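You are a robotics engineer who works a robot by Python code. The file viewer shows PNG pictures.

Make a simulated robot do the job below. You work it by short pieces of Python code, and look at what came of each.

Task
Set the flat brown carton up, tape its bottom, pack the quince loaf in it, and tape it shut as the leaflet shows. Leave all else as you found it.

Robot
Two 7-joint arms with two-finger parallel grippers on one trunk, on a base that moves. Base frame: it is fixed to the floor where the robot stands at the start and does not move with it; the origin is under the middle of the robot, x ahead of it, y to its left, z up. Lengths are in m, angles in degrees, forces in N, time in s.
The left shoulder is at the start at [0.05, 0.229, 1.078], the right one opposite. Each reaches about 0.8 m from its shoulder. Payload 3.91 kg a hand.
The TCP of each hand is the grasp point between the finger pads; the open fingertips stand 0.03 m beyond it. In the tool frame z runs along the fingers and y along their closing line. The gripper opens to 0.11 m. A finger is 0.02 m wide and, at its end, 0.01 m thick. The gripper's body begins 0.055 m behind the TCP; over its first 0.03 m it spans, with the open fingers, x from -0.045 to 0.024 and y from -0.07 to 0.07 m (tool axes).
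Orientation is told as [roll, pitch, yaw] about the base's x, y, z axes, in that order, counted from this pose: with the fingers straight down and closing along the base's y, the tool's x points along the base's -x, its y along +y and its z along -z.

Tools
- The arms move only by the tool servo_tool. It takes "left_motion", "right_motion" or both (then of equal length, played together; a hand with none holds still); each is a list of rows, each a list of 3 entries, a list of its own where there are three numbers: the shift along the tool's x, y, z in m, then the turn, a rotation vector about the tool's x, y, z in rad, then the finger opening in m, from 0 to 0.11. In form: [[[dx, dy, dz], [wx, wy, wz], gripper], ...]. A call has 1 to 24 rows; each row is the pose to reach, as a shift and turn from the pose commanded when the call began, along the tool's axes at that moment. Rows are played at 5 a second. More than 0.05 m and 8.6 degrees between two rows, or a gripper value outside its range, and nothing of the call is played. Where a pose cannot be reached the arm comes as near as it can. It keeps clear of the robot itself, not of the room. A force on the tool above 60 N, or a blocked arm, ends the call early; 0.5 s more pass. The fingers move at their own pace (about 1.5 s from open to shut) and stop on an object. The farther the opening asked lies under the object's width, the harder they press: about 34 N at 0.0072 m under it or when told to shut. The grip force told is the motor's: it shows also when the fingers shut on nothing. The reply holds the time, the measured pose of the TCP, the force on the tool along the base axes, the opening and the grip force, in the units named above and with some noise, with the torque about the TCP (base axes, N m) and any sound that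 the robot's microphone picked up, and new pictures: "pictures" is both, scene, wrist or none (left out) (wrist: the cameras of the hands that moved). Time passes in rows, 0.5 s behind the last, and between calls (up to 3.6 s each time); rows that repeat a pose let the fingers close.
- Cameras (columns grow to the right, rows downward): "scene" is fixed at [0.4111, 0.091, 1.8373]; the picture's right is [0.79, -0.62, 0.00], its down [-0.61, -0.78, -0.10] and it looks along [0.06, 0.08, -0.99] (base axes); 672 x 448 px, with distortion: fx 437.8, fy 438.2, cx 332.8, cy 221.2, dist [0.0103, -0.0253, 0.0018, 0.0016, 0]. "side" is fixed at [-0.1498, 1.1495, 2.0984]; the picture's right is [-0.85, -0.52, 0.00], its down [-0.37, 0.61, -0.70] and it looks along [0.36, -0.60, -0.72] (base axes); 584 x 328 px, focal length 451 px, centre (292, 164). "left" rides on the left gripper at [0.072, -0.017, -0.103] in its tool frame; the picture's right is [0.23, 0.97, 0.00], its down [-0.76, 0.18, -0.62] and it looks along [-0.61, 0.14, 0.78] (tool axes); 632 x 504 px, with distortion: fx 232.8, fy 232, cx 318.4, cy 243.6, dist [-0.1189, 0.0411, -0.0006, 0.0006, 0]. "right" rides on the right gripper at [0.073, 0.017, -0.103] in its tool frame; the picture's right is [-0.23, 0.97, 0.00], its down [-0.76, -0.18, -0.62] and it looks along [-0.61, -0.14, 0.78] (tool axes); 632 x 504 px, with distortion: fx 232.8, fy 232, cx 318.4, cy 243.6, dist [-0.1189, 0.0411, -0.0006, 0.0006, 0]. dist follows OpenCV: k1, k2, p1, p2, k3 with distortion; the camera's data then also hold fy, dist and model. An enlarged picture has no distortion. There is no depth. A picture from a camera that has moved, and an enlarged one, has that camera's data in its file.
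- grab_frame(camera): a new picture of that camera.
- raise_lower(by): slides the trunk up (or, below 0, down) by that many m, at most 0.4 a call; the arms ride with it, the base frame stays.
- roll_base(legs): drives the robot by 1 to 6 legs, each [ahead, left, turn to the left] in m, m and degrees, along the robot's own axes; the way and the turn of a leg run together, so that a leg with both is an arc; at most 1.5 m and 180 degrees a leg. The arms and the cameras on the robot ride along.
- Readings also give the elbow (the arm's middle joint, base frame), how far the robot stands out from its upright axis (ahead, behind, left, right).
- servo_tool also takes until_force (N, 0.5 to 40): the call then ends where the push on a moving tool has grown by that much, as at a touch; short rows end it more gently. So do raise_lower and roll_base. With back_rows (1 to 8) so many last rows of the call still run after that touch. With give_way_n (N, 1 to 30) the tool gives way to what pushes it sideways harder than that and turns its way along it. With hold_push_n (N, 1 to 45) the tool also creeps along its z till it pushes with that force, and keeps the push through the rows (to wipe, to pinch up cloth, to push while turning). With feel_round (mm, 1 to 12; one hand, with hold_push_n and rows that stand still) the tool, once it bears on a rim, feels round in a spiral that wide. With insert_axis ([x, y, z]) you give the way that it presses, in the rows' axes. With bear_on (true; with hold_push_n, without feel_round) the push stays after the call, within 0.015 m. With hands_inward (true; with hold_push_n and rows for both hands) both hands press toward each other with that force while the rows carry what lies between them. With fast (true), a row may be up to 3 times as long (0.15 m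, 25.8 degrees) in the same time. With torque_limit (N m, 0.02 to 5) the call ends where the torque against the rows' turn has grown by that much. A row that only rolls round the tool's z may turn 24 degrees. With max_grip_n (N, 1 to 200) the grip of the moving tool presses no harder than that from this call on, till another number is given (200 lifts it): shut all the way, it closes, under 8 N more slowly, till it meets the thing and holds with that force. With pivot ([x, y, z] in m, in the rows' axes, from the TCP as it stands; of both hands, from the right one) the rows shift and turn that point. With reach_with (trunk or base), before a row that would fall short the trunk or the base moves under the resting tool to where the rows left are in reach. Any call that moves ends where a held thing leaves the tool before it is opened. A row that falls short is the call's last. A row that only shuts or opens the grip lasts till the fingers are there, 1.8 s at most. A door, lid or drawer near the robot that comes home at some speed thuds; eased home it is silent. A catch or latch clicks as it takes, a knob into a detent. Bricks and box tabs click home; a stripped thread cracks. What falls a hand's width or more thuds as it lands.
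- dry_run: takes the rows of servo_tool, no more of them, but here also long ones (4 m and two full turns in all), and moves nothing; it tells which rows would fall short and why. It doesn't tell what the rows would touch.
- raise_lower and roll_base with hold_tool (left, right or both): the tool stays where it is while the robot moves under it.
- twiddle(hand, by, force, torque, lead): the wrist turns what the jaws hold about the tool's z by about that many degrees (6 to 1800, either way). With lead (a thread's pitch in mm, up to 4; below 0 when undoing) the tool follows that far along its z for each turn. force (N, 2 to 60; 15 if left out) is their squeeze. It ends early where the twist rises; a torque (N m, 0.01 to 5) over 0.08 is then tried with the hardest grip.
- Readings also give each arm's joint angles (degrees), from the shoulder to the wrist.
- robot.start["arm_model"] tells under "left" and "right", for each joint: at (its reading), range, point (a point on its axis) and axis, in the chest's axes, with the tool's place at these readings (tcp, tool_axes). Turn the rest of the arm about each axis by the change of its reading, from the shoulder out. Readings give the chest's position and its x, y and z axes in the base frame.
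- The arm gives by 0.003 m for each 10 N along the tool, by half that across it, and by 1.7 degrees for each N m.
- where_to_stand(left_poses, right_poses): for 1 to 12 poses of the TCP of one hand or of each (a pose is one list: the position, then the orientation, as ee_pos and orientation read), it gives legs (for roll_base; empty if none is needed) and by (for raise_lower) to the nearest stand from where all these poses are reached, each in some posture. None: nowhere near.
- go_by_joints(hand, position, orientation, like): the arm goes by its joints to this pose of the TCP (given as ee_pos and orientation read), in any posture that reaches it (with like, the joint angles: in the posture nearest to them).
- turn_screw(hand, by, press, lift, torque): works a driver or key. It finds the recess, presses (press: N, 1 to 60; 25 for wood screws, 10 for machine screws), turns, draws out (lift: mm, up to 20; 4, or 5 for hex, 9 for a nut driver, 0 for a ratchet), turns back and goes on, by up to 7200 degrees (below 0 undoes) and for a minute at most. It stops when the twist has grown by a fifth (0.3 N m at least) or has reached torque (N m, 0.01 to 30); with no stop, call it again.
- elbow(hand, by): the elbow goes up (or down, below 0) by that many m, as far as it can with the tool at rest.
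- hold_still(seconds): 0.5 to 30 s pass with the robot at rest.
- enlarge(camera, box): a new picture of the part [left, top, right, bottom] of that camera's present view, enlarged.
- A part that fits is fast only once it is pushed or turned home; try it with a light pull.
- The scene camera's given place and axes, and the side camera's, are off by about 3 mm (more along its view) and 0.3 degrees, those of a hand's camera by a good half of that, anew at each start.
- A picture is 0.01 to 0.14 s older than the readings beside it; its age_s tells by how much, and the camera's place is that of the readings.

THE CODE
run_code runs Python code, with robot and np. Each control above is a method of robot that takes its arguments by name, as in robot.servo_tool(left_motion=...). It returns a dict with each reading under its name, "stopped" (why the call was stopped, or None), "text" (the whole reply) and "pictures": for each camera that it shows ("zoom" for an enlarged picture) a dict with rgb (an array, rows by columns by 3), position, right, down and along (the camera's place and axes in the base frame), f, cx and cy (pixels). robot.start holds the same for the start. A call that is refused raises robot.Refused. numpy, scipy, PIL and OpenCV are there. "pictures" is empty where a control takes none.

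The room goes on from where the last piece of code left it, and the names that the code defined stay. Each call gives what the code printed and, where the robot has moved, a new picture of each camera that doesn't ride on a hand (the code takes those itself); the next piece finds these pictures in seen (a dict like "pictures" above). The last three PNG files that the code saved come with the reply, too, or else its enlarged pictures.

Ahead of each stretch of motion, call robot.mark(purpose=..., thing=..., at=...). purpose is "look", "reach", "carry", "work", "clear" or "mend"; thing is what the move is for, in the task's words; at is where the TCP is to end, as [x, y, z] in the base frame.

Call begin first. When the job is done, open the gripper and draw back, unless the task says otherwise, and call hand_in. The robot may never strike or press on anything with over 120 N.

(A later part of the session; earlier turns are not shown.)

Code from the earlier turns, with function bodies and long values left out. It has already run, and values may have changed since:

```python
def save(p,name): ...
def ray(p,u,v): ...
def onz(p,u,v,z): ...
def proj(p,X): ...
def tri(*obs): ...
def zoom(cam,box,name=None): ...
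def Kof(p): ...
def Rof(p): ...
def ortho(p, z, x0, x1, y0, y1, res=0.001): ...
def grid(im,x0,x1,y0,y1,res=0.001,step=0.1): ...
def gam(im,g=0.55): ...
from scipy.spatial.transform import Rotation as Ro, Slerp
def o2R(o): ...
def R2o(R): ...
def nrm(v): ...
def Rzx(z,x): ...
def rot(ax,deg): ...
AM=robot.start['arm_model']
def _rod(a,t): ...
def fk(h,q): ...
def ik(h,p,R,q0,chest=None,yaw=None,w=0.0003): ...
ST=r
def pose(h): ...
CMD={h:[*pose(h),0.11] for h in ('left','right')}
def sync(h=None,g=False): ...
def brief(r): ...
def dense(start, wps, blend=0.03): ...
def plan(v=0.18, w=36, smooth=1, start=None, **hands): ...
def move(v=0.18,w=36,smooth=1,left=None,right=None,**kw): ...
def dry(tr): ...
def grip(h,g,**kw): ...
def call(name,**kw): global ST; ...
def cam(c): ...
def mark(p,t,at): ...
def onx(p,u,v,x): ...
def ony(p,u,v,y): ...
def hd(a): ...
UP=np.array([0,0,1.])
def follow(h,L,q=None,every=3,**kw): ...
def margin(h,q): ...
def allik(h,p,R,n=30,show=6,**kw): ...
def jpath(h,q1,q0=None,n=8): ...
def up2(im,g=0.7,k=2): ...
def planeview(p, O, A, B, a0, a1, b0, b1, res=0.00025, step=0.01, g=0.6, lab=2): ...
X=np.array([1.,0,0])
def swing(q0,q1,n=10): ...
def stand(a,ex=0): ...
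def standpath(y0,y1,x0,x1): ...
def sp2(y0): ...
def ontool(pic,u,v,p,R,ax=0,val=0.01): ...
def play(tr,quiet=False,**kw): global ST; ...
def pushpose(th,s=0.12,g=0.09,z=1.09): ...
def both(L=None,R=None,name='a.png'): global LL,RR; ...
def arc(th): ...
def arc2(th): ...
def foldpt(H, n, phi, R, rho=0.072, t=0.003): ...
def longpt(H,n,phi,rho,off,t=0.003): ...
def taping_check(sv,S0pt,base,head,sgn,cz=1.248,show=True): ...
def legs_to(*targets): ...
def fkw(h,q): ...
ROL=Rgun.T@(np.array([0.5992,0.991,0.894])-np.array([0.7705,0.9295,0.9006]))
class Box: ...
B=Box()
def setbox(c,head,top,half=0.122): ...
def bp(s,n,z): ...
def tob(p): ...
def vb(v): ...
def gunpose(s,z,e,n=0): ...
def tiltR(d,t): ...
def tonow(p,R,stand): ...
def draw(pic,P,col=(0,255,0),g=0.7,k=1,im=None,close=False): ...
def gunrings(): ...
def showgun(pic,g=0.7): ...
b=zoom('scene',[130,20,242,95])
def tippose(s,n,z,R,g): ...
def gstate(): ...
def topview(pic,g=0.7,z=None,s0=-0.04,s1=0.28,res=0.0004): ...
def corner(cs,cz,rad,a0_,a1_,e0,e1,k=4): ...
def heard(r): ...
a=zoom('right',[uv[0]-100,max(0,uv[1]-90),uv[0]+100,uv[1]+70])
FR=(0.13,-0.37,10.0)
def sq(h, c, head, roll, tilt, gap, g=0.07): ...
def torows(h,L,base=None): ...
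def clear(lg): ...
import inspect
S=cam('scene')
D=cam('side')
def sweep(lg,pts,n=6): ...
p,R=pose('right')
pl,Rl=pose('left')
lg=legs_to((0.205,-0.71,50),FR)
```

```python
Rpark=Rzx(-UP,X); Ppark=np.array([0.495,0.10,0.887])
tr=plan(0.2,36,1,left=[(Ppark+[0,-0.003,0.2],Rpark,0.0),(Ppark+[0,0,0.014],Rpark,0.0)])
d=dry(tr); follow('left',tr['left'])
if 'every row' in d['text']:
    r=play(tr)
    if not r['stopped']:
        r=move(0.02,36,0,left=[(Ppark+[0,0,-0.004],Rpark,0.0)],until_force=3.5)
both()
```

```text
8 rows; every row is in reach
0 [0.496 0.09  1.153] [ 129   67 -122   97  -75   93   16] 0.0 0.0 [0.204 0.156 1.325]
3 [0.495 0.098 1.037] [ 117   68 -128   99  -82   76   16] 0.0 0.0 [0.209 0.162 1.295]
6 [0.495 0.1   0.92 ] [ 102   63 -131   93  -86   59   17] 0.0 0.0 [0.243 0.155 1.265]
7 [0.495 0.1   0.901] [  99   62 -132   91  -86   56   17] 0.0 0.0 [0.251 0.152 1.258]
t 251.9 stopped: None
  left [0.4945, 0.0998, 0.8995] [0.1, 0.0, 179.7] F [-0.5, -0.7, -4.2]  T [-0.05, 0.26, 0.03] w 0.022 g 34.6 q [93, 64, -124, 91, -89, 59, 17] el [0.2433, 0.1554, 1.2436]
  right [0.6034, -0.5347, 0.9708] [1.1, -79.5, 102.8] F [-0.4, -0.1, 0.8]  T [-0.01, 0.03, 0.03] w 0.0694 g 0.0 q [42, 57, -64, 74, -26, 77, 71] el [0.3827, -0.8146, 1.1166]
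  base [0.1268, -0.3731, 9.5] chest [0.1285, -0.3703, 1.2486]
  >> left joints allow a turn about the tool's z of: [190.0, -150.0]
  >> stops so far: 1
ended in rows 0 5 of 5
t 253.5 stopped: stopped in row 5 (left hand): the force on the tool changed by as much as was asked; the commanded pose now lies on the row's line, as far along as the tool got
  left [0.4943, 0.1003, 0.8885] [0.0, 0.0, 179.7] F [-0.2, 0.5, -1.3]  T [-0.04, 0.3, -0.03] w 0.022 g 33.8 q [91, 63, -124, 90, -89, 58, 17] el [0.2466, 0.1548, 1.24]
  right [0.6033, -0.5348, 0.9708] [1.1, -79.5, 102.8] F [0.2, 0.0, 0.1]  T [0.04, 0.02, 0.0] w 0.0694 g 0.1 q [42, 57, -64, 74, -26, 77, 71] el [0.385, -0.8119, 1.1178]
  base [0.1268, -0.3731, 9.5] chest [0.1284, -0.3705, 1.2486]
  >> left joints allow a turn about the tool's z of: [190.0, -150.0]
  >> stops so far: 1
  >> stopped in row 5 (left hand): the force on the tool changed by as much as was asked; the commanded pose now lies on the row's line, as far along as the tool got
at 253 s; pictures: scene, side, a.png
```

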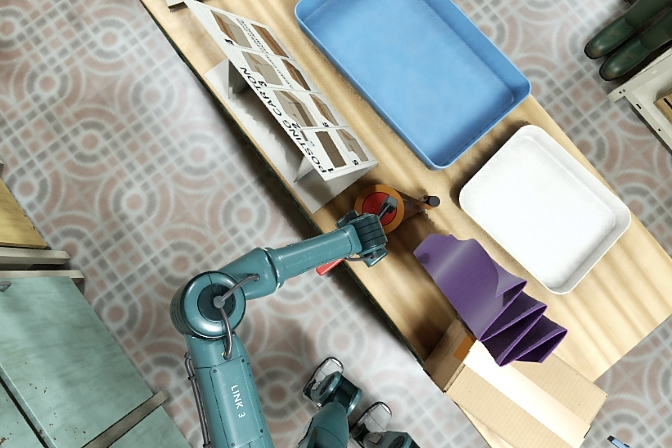

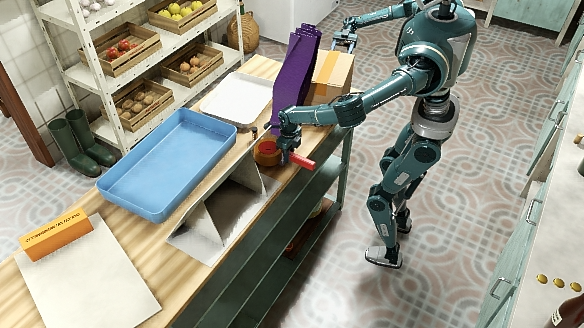

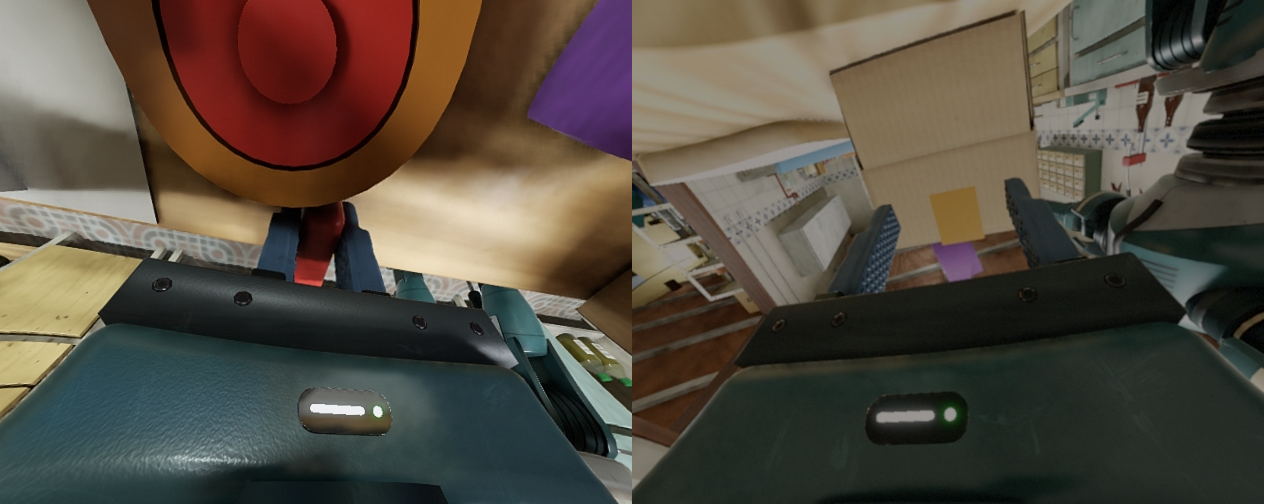

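```python
PARK=(CMD['left'][0].copy(),CMD['left'][1].copy()); Lpark=LL
c0=B.c+0.965*UP
preL=sq('left',c0,B.head,0,10,0.02); preR=sq('right',c0,B.head,0,10,0.02)
from scipy.spatial.transform import Slerp
def mid(Ra,Rb,t): return Slerp([0,1],Ro.from_matrix([Ra,Rb]))(t).as_matrix()
wl=[(PARK[0]+[0,0,0.075],Rpark,0.04),(np.array([0.49,0.0,1.02]),mid(Rpark,preL[1],0.4),0.07),(preL[0]+B.s*0.02+UP*0.035,mid(Rpark,preL[1],0.92),0.07),preL]
tr=plan(0.2,40,1,left=wl); qL=follow('left',tr['left'])
d=dry(tr)
qR=ik('right',preR[0],preR[1],ST['right_joint angles'])[0]; print(qR.round())
for sg in (1,-1):
    print('sign',sg, 'camera dir at 90:', sq('left',c0,100,sg*90,0,0)[1][:,0].round(2))
```

```text
0 [0.494 0.1   0.908] [  94   64 -123   92  -89   60   17] 0.0 0.0 [0.24  0.158 1.247]
3 [0.493 0.076 0.977] [ 101   66 -119   93  -78   73   22] 0.0 0.0 [0.232 0.16  1.265]
6 [0.491 0.029 1.004] [ 100   64 -116   90  -60   79   32] 0.0 0.0 [0.245 0.155 1.265]
9 [ 0.491 -0.015  1.018] [  96   63 -115   88  -44   78   44] 0.0 0.0 [0.247 0.155 1.257]
12 [ 0.494 -0.054  1.013] [  90   64 -114   89  -28   71   51] 0.0 0.0 [0.245 0.156 1.239]
15 [ 0.497 -0.092  1.007] [  82   65 -112   93  -13   60   56] 0.0 0.0 [0.234 0.158 1.22 ]
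18 [ 0.503 -0.128  0.97 ] [  69   63 -109   94    4   50   51] 0.0 0.0 [0.238 0.151 1.185]
19 rows; every row is in reach
[ 42.  53. -65.  82. -28.  66.  74.]
sign 1 camera dir at 90: [-0.98 -0.17 -0.  ]
sign -1 camera dir at 90: [ 0.98  0.17 -0.  ]
at 253 s; pictures: scene, side
```

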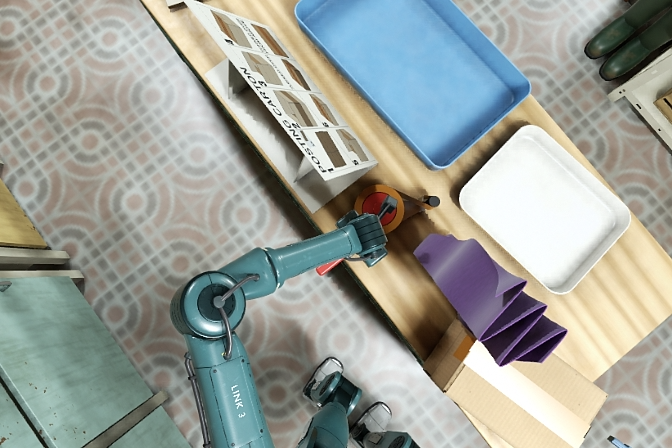

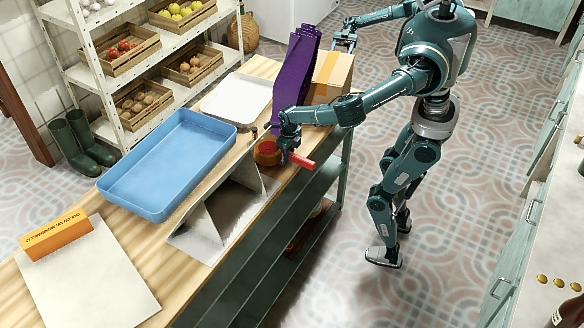

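```python
mark('clear','tape gun',PARK[0]+[0,0,0.075])
r=grip('left',0.04,pictures='wrist'); Lopen=r['pictures']['left']
mark('reach','carton',preL[0])
pr=CMD['right']
wr=[(pr[0],pr[1],0.07),(pr[0]*0.7+preR[0]*0.3,mid(pr[1],preR[1],0.3),0.07),(pr[0]*0.2+preR[0]*0.8,preR[1],0.07),preR]
r=move(0.2,40,1,left=wl,right=wr)
both(); save(Lopen['rgb'],'b.png')
```

```text
t 254.1 stopped: None
  left [0.4945, 0.1002, 0.8886] [0.1, -0.1, 179.8] F [0.2, -0.1, -1.2] [0.08, 0.58, -0.53] T [0.01, -0.02, 0.0] w 0.0397 g 0.0 q [91, 63, -124, 90, -89, 58, 17] el [0.2466, 0.1548, 1.24]
  right [0.6033, -0.5349, 0.9709] [0.9, -79.6, 102.9] F [0.7, -0.2, -0.8] [0.25, 0.05, 0.0] T [-0.03, 0.02, -0.02] w 0.0694 g 0.2 q [42, 57, -64, 74, -26, 77, 71] el [0.385, -0.8119, 1.1178]
  base [0.1268, -0.3731, 9.5] chest [0.1283, -0.3705, 1.2487]
  >> left joints allow a turn about the tool's z of: [190.0, -150.0]
  >> stops so far: 1
t 258.5 stopped: None
  left [0.5051, -0.1288, 0.9716] [-0.7, -79.9, -74.9] F [-0.5, 0.3, -0.3]  T [0.02, 0.03, -0.01] w 0.0686 g 0.0 q [69, 62, -109, 94, 4, 50, 51] el [0.2418, 0.1536, 1.1862]
  right [0.5878, -0.4633, 0.9695] [-1.0, -79.9, 105.6] F [-1.3, -0.2, 0.5]  T [-0.04, 0.0, 0.03] w 0.0694 g 0.0 q [42, 53, -65, 82, -29, 66, 74] el [0.395, -0.7964, 1.1064]
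  base [0.1268, -0.3731, 9.5] chest [0.1283, -0.3707, 1.2484]
  >> left joints allow a turn about the tool's z of: [270.0, -140.0]
  >> right joints allow a turn about the tool's z of: [130.0, -270.0]
  >> stops so far: 1
at 259 s; pictures: scene, side, a.png, b.png
```

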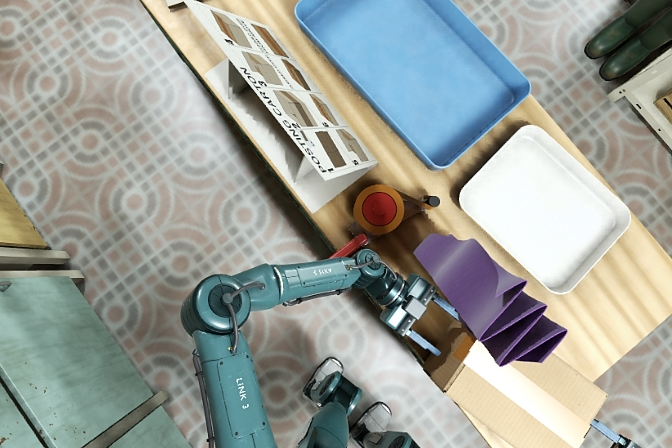

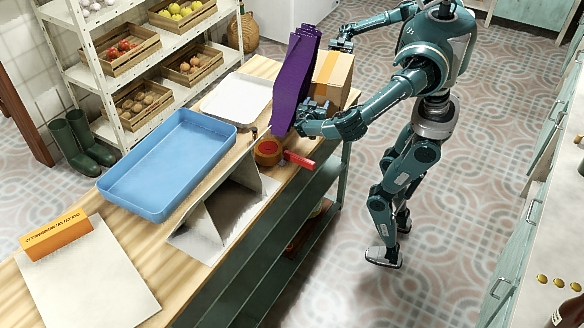

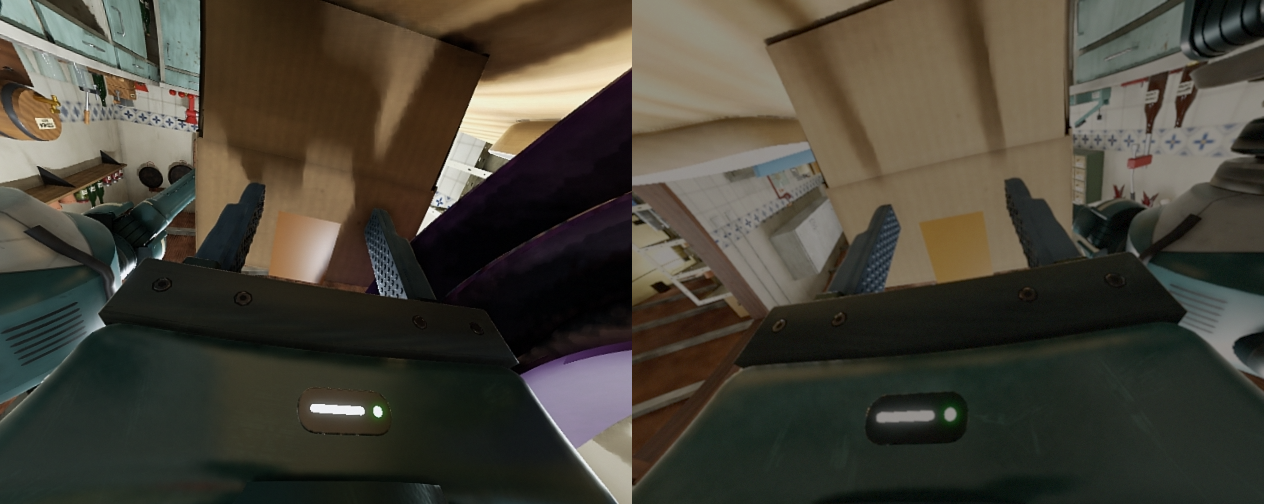

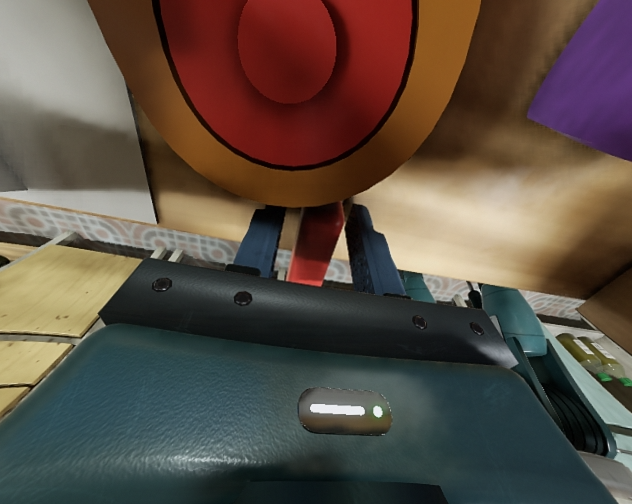

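```python
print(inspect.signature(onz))
print('L corner',tob(onz(LL,(489,56),0.85)).round(4), tob(onz(LL,(330,1),0.85)).round(4))
print('R corner',tob(onz(RR,(766-632,41),0.85)).round(4), tob(onz(RR,(885-632,0),0.85)).round(4))
a=planeview(LL,bp(B.L,0,0),B.n,UP,-0.11,0.11,0.84,1.06,res=0.0004,step=0.02,g=0.6)
b=planeview(RR,bp(0,0,0),B.n,UP,-0.11,0.11,0.84,1.06,res=0.0004,step=0.02,g=0.6)
save(np.hstack([a,b]),'c.png')
GAP=-0.003
def flipwp(h,gap=GAP):
    return [sq(h,c0+UP*0.045+[-0.01,0,0],B.head,0,6,gap),
            sq(h,(0.50,-0.32,1.04),102,-25,0,gap),
            sq(h,(0.48,-0.335,1.045),100,-60,0,gap),
            sq(h,(0.48,-0.335,1.04),100,-100,0,gap),
            sq(h,(0.50,-0.325,1.03),100,-140,0,gap),
            sq(h,(0.535,-0.305,1.0),100,-180,4,gap),
            sq(h,(0.56,-0.295,0.94),100,-180,16,gap)]
for h in ('left','right'):
    print(h); follow(h,flipwp(h),every=1)
```

```text
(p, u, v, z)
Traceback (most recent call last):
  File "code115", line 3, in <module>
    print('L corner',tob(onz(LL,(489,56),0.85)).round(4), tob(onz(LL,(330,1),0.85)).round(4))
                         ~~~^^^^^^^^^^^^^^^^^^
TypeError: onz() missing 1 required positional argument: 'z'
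at 259 s; pictures: none, as the robot has not moved
```

```python
print('L corner',tob(onz(LL,489,56,0.85)).round(4), tob(onz(LL,330,1,0.85)).round(4))
print('R corner',tob(onz(RR,766-632,41,0.85)).round(4), tob(onz(RR,885-632,0,0.85)).round(4))
a=planeview(LL,bp(B.L,0,0),B.n,UP,-0.11,0.11,0.84,1.06,res=0.0004,step=0.02,g=0.6)
b=planeview(RR,bp(0,0,0),B.n,UP,-0.11,0.11,0.84,1.06,res=0.0004,step=0.02,g=0.6)
save(np.hstack([a,b]),'c.png')
GAP=-0.003
def flipwp(h,gap=GAP):
    return [sq(h,c0+UP*0.045+[-0.01,0,0],B.head,0,6,gap),
            sq(h,(0.50,-0.32,1.04),102,-25,0,gap),
            sq(h,(0.48,-0.335,1.045),100,-60,0,gap),
            sq(h,(0.48,-0.335,1.04),100,-100,0,gap),
            sq(h,(0.50,-0.325,1.03),100,-140,0,gap),
            sq(h,(0.535,-0.305,1.0),100,-180,4,gap),
            sq(h,(0.56,-0.295,0.94),100,-180,16,gap)]
for h in ('left','right'):
    print(h); follow(h,flipwp(h),every=1)
```

```text
L corner [ 0.2329 -0.0897  0.85  ] [0.2314 0.0163 0.85  ]
R corner [-0.0083 -0.0804  0.85  ] [-0.0074 -0.0085  0.85  ]
left
0 [ 0.499 -0.15   1.013] [  71   65 -107  102    6   47   52] 0.0 0.0 [0.23  0.155 1.194]
1 [ 0.469 -0.174  1.04 ] [  65   67 -100  109    7   47   26] 0.0 0.0 [0.212 0.159 1.187]
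2 [ 0.454 -0.188  1.045] [ 59  68 -93 112   2  46  -6] 0.0 0.0 [0.204 0.159 1.178]
3 [ 0.454 -0.188  1.04 ] [ 51  68 -85 112  -2  46 -43] 0.0 0.0 [0.197 0.157 1.165]
4 [ 0.474 -0.178  1.03 ] [ 45  64 -77 106  -7  49 -78] 0.0 0.0 [0.202 0.15  1.145]
5 [ 0.509 -0.158  1.002] [  42   59  -70   95  -17   55 -111] 0.0 0.0 [0.217 0.137 1.123]
6 [ 0.534 -0.147  0.949] [  48   55  -76   87  -27   53 -106] 0.0 0.0 [0.243 0.127 1.121]
right
0 [ 0.572 -0.441  1.013] [ 42  55 -63  91 -26  62  78] 0.0 0.0 [ 0.392 -0.805  1.112]
1 [ 0.531 -0.466  1.04 ] [ 30  63 -53 102 -20  60  49] 0.0 0.0 [ 0.348 -0.838  1.119]
2 [ 0.506 -0.482  1.045] [ 18  67 -43 108 -20  58  13] 0.0 0.0 [ 0.318 -0.855  1.127]
3 [ 0.506 -0.482  1.04 ] [ 11  63 -34 108 -26  60 -22] 0.0 0.0 [ 0.306 -0.848  1.105]
4 [ 0.526 -0.472  1.03 ] [ 10  54 -28 103 -35  64 -55] 0.0 0.0 [ 0.309 -0.822  1.066]
5 [ 0.561 -0.452  1.002] [ 16  44 -27  94 -48  69 -89] 0.0 0.0 [ 0.33  -0.782  1.034]
6 [ 0.586 -0.443  0.949] [ 23  42 -34  86 -59  68 -88] 0.0 0.0 [ 0.356 -0.766  1.035]
at 259 s; pictures: c.png
```

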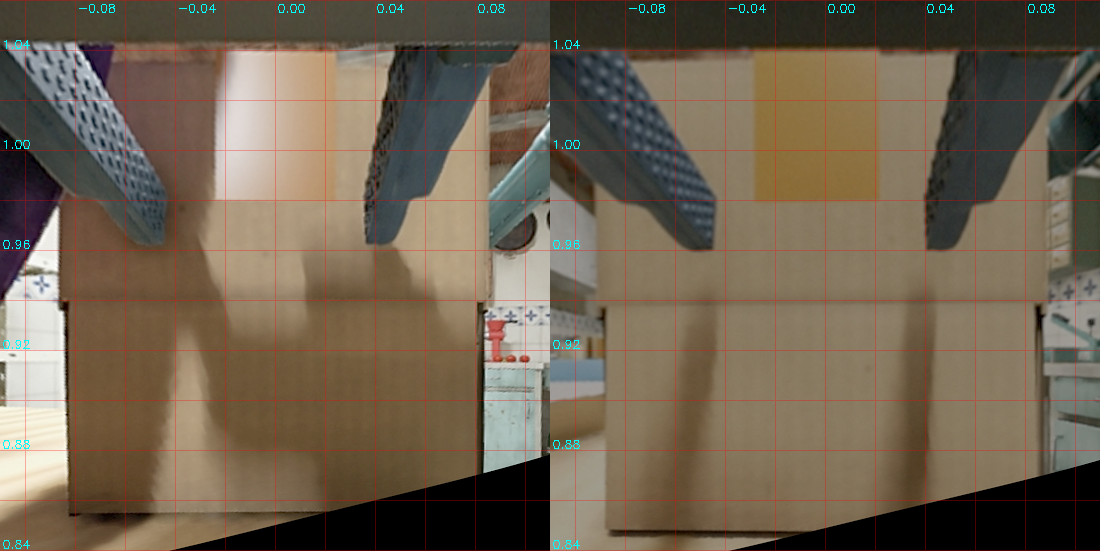

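```python
c0=B.c+0.965*UP-0.0035*B.s
mark('reach','carton',sq('left',c0,B.head,0,10,-0.0025)[0])
r=move(0.04,36,1,left=[sq('left',c0,B.head,0,10,-0.0025)],right=[sq('right',c0,B.head,0,10,-0.0025)])
print(vb(r['left_ft_force']).round(1),vb(r['right_ft_force']).round(1))
both()
```

```text
t 260.0 stopped: None
  left [0.5117, -0.1478, 0.9715] [0.3, -79.9, -75.3] F [-0.9, 11.8, 4.2]  T [-0.13, -0.02, 0.12] w 0.0687 g 1.3 q [68, 60, -108, 96, 5, 46, 51] el [0.2459, 0.1465, 1.1778]
  right [0.5824, -0.4486, 0.9704] [-0.8, -79.6, 105.5] F [-0.2, -9.2, 0.9]  T [0.06, 0.01, 0.37] w 0.0699 g 1.0 q [42, 52, -65, 83, -30, 64, 76] el [0.3988, -0.7937, 1.1008]
  base [0.1268, -0.3731, 9.6] chest [0.127, -0.3707, 1.2465]
  >> left joints allow a turn about the tool's z of: [270.0, -140.0]
  >> right joints allow a turn about the tool's z of: [130.0, -270.0]
  >> stops so far: 1
[11.7 -2.   4.2] [-8.9  2.5  0.9]
at 260 s; pictures: scene, side, a.png
```

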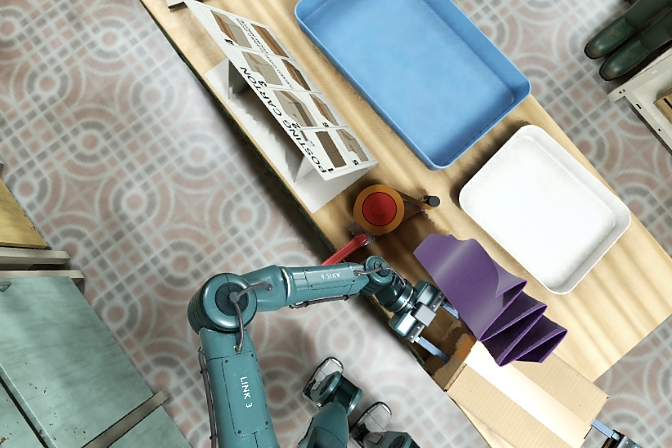

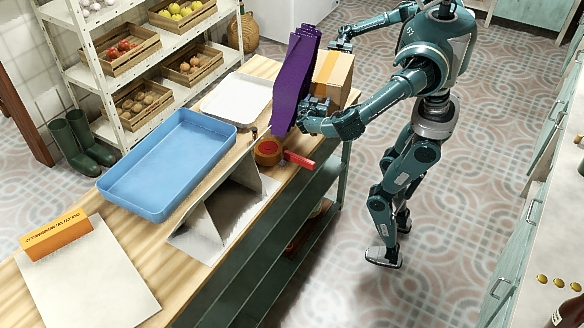

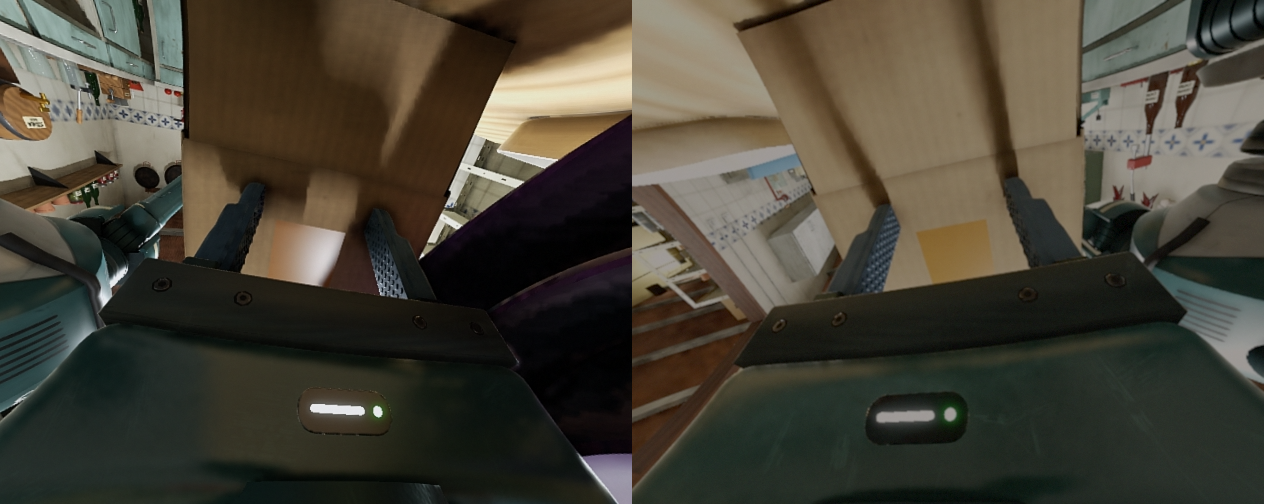

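```python
def sq2(h,c,head,roll,tilt,gap,g=0.07,skew=1.2):
    s=hd(head); d=-s if h=='left' else s
    R=rot(s,roll)@rot(UP,skew)@Rzx(d,-UP); T=rot(np.cross(UP,d),tilt)
    piv=np.array(c)-d*(0.1222+gap)+UP*0.008
    return (piv+T@(-0.03*R[:,2]-UP*0.008),T@R,g)
GAP=-0.003
W1=[(c0+UP*0.04+[-0.005,0,0],B.head,0,7),((0.51,-0.32,1.04),102,-22,2),((0.485,-0.335,1.045),100,-60,0),((0.485,-0.335,1.04),100,-90,0)]
mark('work','carton',sq2('left',(0.56,-0.295,0.927),100,-180,16,GAP)[0])
tr=plan(0.09,38,1,**{h:[sq2(h,*w,GAP) for w in W1] for h in ('left','right')})
d=dry(tr)
if 'every row' in d['text']:
    r=play(tr); print(vb(r['left_ft_force']).round(1),vb(r['right_ft_force']).round(1))
both()
```

```text
16 rows; every row is in reach
t 263.6 stopped: None
  left [0.4608, -0.1834, 1.0402] [91.3, 0.1, -169.5] F [-2.7, 12.5, 0.8]  T [-0.41, -0.02, -0.12] w 0.0686 g 0.0 q [50, 67, -84, 110, -1, 47, -33] el [0.1975, 0.1584, 1.1593]
  right [0.5124, -0.4865, 1.0399] [-88.5, -0.2, -170.1] F [3.2, -12.3, -1.9]  T [-0.15, -0.03, -0.14] w 0.0694 g 0.1 q [14, 65, -37, 107, -25, 59, -12] el [0.3136, -0.8525, 1.1115]
  base [0.1268, -0.3731, 9.5] chest [0.1274, -0.3708, 1.2466]
  >> left joints allow a turn about the tool's z of: [190.0, -230.0]
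  >> right joints allow a turn about the tool's z of: [200.0, -190.0]
  >> stops so far: 1
[12.8 -0.4  0.8] [-12.7  -0.1  -1.9]
at 264 s; pictures: scene, side, a.png
```

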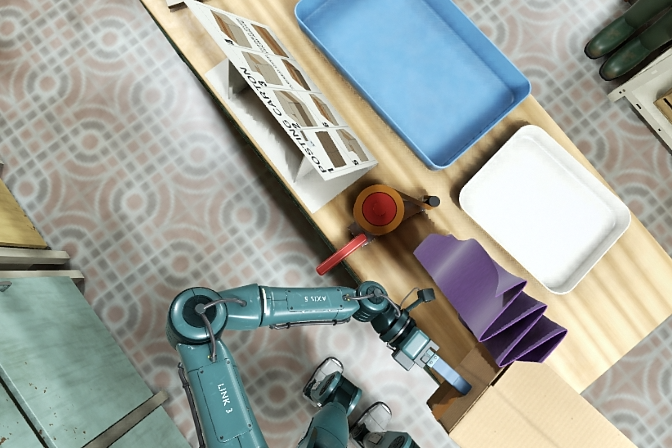

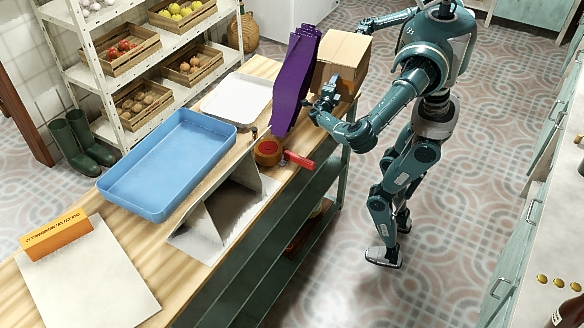

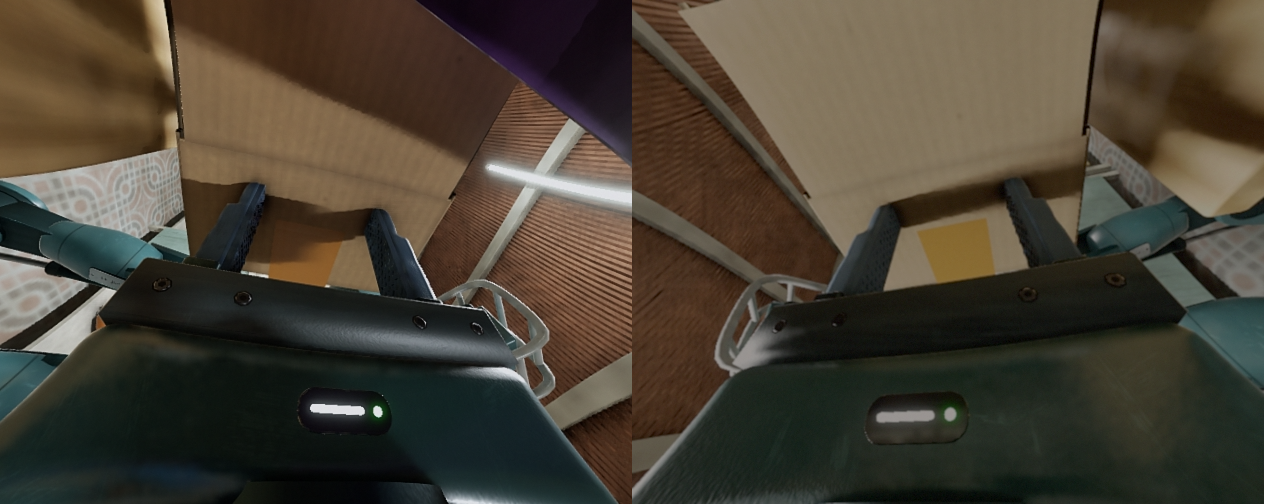

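```python
W2=[((0.495,-0.33,1.03),100,-130,0),((0.53,-0.31,1.0),100,-170,4),((0.552,-0.298,0.968),100,-180,11),((0.56,-0.295,0.937),100,-180,16)]
tr=plan(0.09,38,1,**{h:[sq2(h,*w,GAP) for w in W2]+[sq2(h,(0.56,-0.295,0.9275),100,-180,16,GAP)+(0.5,)] for h in ('left','right')})
d=dry(tr)
if 'every row' in d['text']:
    r=play(tr); print(vb(r['left_ft_force']).round(1),vb(r['right_ft_force']).round(1))
both()
```

```text
18 rows; every row is in reach
t 267.5 stopped: None
  left [0.5347, -0.1428, 0.9356] [1.1, 73.8, 99.5] F [-4.8, 10.9, -0.7]  T [-0.03, 0.02, -0.51] w 0.0688 g 1.5 q [46, 53, -74, 83, -29, 57, -106] el [0.2501, 0.1204, 1.1117]
  right [0.5866, -0.4479, 0.9353] [1.9, 73.7, -79.8] F [4.4, -10.4, -0.3]  T [-0.04, -0.01, -0.25] w 0.0692 g 0.7 q [21, 42, -34, 86, -59, 67, -90] el [0.3491, -0.7686, 1.035]
  base [0.1268, -0.3731, 9.5] chest [0.1276, -0.3704, 1.2471]
  >> left joints allow a turn about the tool's z of: [80.0, -320.0]
  >> right joints allow a turn about the tool's z of: [320.0, -90.0]
  >> stops so far: 1
[11.7  2.  -0.7] [-11.2  -1.7  -0.3]
at 268 s; pictures: scene, side, a.png
```

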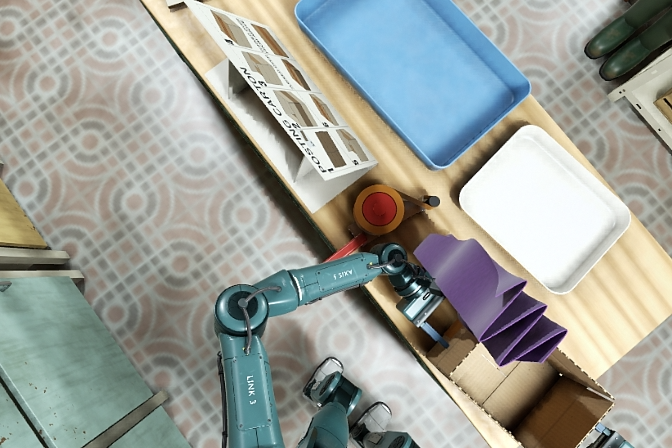

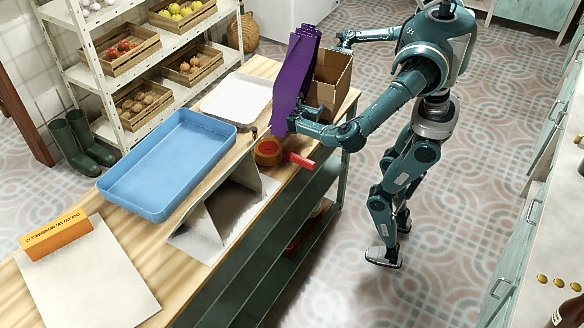

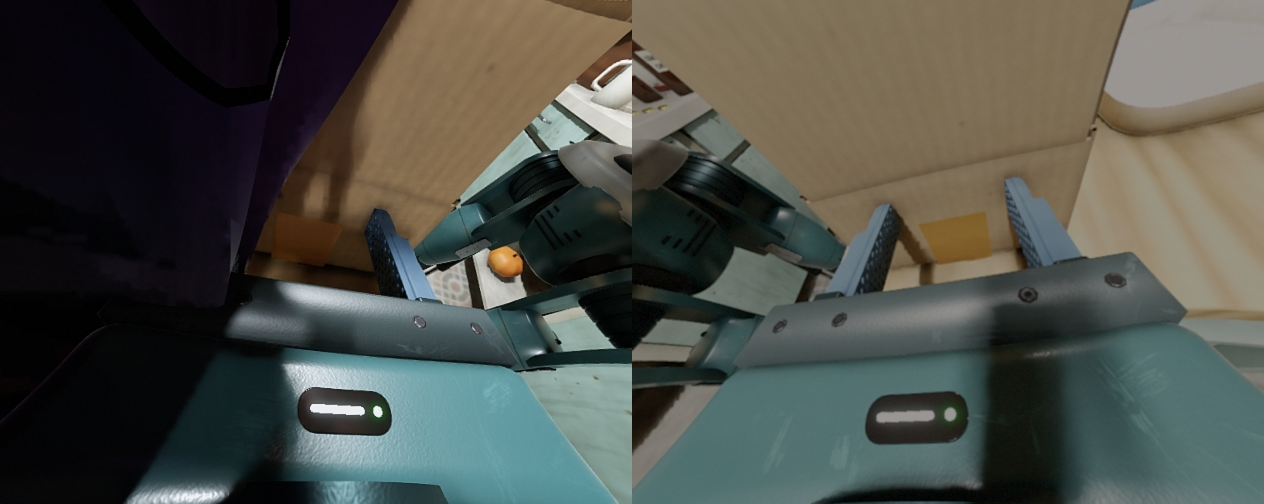

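```python
import linecache
ks=sorted([k for k in linecache.cache if k.startswith('code')],key=lambda k:int(k[4:]))
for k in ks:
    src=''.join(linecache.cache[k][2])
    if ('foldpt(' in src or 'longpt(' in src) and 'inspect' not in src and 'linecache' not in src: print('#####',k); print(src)
Z=zoom('side',(0,185,120,285),'z.png')
```

```text
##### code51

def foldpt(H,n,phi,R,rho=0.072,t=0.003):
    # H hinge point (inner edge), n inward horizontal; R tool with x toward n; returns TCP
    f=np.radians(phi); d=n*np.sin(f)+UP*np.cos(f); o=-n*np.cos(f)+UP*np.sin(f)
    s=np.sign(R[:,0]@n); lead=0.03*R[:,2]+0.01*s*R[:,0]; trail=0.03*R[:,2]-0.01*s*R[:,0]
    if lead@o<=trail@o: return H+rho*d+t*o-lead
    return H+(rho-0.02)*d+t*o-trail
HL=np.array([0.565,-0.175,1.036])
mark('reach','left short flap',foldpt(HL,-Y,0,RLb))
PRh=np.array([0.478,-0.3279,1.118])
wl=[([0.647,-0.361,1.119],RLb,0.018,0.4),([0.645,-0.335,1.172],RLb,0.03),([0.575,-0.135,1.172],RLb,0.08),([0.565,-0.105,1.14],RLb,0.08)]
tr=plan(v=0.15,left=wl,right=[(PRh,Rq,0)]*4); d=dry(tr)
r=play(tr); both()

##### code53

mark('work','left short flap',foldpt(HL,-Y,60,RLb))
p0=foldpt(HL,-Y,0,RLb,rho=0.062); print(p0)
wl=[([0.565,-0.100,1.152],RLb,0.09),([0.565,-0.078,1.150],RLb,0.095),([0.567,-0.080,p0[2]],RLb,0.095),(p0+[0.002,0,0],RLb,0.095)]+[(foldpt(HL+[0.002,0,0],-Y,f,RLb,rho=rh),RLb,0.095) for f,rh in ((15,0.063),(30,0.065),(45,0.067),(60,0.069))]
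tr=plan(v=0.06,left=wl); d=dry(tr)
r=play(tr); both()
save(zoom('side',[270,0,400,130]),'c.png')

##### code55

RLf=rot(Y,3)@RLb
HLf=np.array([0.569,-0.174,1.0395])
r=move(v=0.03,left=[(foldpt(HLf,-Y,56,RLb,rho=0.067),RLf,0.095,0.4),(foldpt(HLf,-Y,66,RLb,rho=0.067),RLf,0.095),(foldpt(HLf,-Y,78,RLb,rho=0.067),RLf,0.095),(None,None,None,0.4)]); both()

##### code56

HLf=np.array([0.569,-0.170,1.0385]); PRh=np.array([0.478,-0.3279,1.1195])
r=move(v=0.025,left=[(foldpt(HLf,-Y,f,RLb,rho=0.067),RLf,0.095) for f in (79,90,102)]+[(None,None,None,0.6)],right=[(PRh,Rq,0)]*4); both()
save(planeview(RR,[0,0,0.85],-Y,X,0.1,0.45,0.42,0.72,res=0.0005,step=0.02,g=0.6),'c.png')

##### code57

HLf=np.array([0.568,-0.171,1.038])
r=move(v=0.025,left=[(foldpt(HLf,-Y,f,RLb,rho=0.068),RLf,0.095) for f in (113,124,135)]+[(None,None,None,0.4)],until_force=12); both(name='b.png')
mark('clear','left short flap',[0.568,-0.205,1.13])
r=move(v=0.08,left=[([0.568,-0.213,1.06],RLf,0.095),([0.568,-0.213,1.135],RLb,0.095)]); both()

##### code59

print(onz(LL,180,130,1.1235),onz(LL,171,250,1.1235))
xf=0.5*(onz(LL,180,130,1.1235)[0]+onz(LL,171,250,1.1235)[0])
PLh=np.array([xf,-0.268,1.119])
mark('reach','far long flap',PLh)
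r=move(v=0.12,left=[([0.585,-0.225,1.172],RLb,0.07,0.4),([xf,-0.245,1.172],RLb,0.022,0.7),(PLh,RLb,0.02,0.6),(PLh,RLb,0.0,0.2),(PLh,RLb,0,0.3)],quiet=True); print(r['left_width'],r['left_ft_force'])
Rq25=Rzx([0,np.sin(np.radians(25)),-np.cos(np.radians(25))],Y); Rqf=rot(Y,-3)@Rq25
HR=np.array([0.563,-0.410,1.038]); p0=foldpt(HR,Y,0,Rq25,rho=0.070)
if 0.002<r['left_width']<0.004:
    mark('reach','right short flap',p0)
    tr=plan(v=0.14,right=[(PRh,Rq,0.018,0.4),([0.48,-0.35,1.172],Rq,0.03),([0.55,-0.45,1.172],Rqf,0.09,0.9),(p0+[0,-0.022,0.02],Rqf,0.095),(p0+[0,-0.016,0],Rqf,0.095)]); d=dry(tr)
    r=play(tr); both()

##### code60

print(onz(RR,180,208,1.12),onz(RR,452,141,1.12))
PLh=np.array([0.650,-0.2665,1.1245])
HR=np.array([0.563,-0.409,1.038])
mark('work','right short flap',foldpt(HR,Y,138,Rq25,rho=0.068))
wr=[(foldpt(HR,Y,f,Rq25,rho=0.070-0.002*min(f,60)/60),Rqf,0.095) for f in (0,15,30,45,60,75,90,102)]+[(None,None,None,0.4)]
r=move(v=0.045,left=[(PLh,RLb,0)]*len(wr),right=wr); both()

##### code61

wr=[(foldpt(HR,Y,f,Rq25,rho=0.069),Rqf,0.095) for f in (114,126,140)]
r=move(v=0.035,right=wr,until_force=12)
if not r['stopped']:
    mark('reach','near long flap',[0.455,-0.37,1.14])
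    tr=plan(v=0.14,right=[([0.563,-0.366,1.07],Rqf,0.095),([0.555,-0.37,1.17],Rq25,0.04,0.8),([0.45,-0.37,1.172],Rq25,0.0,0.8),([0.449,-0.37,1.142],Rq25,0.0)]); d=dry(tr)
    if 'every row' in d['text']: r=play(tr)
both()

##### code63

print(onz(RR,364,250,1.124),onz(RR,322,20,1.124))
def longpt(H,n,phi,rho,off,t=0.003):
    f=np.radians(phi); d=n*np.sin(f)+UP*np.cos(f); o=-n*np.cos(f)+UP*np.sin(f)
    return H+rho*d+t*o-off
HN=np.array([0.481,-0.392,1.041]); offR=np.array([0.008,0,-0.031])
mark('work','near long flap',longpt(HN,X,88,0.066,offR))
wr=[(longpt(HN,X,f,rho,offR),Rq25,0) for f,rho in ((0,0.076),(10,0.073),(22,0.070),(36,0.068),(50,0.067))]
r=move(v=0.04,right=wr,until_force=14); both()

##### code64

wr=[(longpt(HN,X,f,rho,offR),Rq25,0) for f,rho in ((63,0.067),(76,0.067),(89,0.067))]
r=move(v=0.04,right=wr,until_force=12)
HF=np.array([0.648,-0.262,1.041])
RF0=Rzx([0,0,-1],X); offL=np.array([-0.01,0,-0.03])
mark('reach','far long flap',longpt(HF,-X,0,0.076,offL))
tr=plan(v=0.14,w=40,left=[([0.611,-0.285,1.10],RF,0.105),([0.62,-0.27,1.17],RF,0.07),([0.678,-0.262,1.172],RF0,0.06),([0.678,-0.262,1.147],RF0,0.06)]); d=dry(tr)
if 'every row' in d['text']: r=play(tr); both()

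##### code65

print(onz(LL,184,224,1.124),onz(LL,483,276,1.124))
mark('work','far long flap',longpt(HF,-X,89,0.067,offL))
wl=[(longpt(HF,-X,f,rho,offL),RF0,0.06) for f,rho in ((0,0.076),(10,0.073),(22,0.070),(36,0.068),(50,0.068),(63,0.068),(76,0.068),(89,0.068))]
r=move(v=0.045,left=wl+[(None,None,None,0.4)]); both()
at 268 s; pictures: z.png
```

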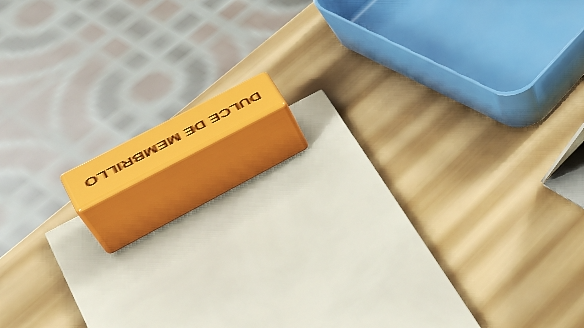

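```python
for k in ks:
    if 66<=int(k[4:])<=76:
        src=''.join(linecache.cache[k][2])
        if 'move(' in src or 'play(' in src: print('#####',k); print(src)
b1=onz(Z,110,254,0.863); b2=onz(Z,309,148,0.863); print(b1,b2)
for z in (0.92,0.925,0.93,0.935,0.94):
    print(z,[onz(Z,u,v,z)[:2].round(4) for u,v in ((78,213),(288,106),(267,71),(60,176))])
```

```text
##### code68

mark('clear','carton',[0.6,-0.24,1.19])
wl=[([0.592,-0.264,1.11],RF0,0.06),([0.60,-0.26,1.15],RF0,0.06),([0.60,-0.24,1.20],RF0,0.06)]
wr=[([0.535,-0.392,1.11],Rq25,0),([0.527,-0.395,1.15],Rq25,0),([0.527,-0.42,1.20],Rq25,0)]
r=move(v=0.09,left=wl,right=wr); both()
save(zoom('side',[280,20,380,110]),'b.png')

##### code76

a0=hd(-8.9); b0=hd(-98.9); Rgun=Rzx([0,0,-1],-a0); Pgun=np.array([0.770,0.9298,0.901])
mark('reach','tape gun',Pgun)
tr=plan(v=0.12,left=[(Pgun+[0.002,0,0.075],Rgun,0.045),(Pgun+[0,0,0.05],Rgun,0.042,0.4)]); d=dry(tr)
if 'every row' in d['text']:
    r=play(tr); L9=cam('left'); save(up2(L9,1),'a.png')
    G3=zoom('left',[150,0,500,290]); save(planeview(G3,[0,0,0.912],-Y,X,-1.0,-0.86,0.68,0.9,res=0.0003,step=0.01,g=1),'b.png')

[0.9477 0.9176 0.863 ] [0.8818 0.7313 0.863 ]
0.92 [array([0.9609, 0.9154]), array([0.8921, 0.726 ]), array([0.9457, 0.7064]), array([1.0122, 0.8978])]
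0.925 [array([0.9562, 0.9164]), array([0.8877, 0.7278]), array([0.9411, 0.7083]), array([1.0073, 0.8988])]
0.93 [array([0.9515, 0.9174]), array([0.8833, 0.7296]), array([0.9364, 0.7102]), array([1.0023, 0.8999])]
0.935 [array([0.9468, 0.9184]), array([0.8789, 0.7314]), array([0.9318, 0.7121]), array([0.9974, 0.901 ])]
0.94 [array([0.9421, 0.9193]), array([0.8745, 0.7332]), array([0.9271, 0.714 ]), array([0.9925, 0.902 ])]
at 268 s; pictures: none, as the robot has not moved
```

```python
print(onz(S,70,278,0.1),onz(S,192,447,0.1), onz(D,490,327,0.0), onz(D,570,60,0.0))
LC=np.array([0.9406,0.815,0.916]); LH=70.4; Rloaf=Rzx(-UP,hd(LH+180))
setbox((0.56,-0.295),100,0.957,0.1222)
Rin=Rzx(-UP,-B.s)
qin=follow('left',[(np.array([0.50,-0.10,1.0]),mid(CMD['left'][1],Rin,0.3),0),(np.array([0.47,-0.10,1.1]),mid(CMD['left'][1],Rin,0.7),0),(np.array([0.5,-0.2,1.15]),Rin,0),(B.c+UP*1.12,Rin,0),(B.c+UP*0.909,Rin,0)],every=1)
for h_ in (-20,-30,-40,-50,-60,-70):
    for y_ in (0.6,0.7,0.8):
        out=[]
        for dz in (0,0.22):
            q,e,ea,el=ik('left',LC+UP*dz,Rloaf,[90,60,-110,60,-80,60,-40],chest=np.array([0.14,y_,1.247]),yaw=h_)
            out.append((q.round().astype(int).tolist(),round(e,3),el.round(2).tolist()))
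        print(h_,y_,out)
print(AM['left']['range'])
```

```text
[-0.4322  0.6959  0.1   ] [-0.4265 -0.113   0.1   ] [-0.4668 -0.1579  0.    ] [-0.4395 -2.8507  0.    ]
0 [ 0.5 -0.1  1. ] [ 60  68 -77 104 -53  55 -76] 0.0 0.0 [0.206 0.16  1.184]
1 [ 0.47 -0.1   1.1 ] [ 82  67 -75 120 -75  81 -37] 0.0 0.0 [0.229 0.16  1.233]
2 [ 0.5  -0.2   1.15] [ 98  35 -82 111 -79  99 -12] 0.0 0.0 [0.37  0.066 1.289]
3 [ 0.56  -0.295  1.12 ] [ 96  15 -86  91 -84  95 -13] 0.0 0.0 [ 0.427 -0.027  1.28 ]
4 [ 0.56  -0.295  0.909] [  77   13 -100   86 -102   76  -14] 0.0 0.0 [ 0.424 -0.038  1.174]
-20 0.6 [([76, 25, -91, 8, -86, 66, -107], np.float64(0.044), [0.57, 0.81, 1.18]), ([98, 25, -102, 8, -81, 86, -107], np.float64(0.036), [0.57, 0.81, 1.28])]
-20 0.7 [([77, 16, -95, 8, -83, 65, -98], np.float64(0.047), [0.57, 0.86, 1.18]), ([97, 17, -98, 8, -84, 86, -99], np.float64(0.039), [0.57, 0.86, 1.28])]
-20 0.8 [([78, 8, -102, 8, -79, 62, -90], np.float64(0.058), [0.56, 0.92, 1.18]), ([97, 8, -98, 8, -84, 83, -91], np.float64(0.049), [0.56, 0.92, 1.28])]
-30 0.6 [([76, 36, -102, 8, -72, 69, -109], np.float64(0.026), [0.6, 0.79, 1.18]), ([99, 37, -99, 8, -86, 91, -109], np.float64(0.02), [0.61, 0.79, 1.29])]
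-30 0.7 [([76, 28, -97, 8, -78, 69, -100], np.float64(0.027), [0.6, 0.85, 1.18]), ([99, 28, -100, 8, -84, 91, -101], np.float64(0.02), [0.6, 0.85, 1.29])]
-30 0.8 [([77, 19, -94, 8, -84, 68, -92], np.float64(0.036), [0.59, 0.9, 1.18]), ([98, 20, -98, 7, -84, 89, -92], np.float64(0.029), [0.6, 0.9, 1.28])]
-40 0.6 [([72, 49, -100, 8, -69, 72, -112], np.float64(0.013), [0.63, 0.78, 1.18]), ([102, 50, -107, 8, -82, 95, -112], np.float64(0.007), [0.63, 0.78, 1.29])]
-40 0.7 [([75, 40, -101, 8, -71, 73, -103], np.float64(0.011), [0.63, 0.83, 1.18]), ([101, 41, -107, 8, -79, 95, -103], np.float64(0.005), [0.63, 0.83, 1.29])]
-40 0.8 [([76, 31, -102, 8, -73, 71, -94], np.float64(0.018), [0.62, 0.88, 1.18]), ([99, 32, -102, 8, -82, 94, -94], np.float64(0.012), [0.63, 0.88, 1.29])]
-50 0.6 [([66, 61, -97, 8, -63, 74, -116], np.float64(0.004), [0.65, 0.76, 1.18]), ([112, 69, -112, 21, -86, 97, -109], np.float64(0.0), [0.64, 0.8, 1.29])]
-50 0.7 [([72, 57, -101, 17, -67, 73, -102], np.float64(0.0), [0.65, 0.83, 1.19]), ([110, 65, -110, 31, -84, 96, -94], np.float64(0.0), [0.65, 0.87, 1.29])]
-50 0.8 [([74, 44, -101, 8, -69, 74, -97], np.float64(0.003), [0.65, 0.86, 1.18]), ([105, 52, -110, 23, -79, 95, -89], np.float64(0.0), [0.65, 0.9, 1.29])]
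-60 0.6 [([51, 75, -96, 13, -49, 72, -119], np.float64(0.0), [0.66, 0.75, 1.18]), ([119, 87, -94, 30, -111, 103, -109], np.float64(0.0), [0.65, 0.8, 1.26])]
-60 0.7 [([71, 77, -108, 33, -60, 67, -99], np.float64(0.0), [0.66, 0.85, 1.21]), ([115, 84, -100, 42, -100, 102, -93], np.float64(0.0), [0.65, 0.88, 1.27])]
-60 0.8 [([75, 68, -106, 33, -66, 69, -88], np.float64(0.0), [0.67, 0.9, 1.21]), ([114, 73, -108, 41, -89, 98, -83], np.float64(0.0), [0.67, 0.93, 1.28])]
-70 0.6 [([7, 80, -83, 8, -14, 72, -126], np.float64(0.001), [0.66, 0.72, 1.18]), ([61, 103, -55, 27, -93, 98, -113], np.float64(0.0), [0.65, 0.78, 1.28])]
-70 0.7 [([75, 90, -126, 37, -46, 63, -104], np.float64(0.0), [0.67, 0.83, 1.23]), ([94, 99, -71, 45, -107, 105, -96], np.float64(0.0), [0.65, 0.86, 1.25])]
-70 0.8 [([75, 84, -115, 41, -59, 64, -90], np.float64(0.0), [0.68, 0.89, 1.23]), ([110, 91, -89, 48, -104, 105, -84], np.float64(0.0), [0.67, 0.92, 1.25])]
[[-66.0, 170.0], [-23.0, 147.0], [-147.0, 147.0], [2.0, 144.0], [-164.0, 164.0], [-115.0, 115.0], [-172.0, 172.0]]
at 268 s; pictures: none, as the robot has not moved
```

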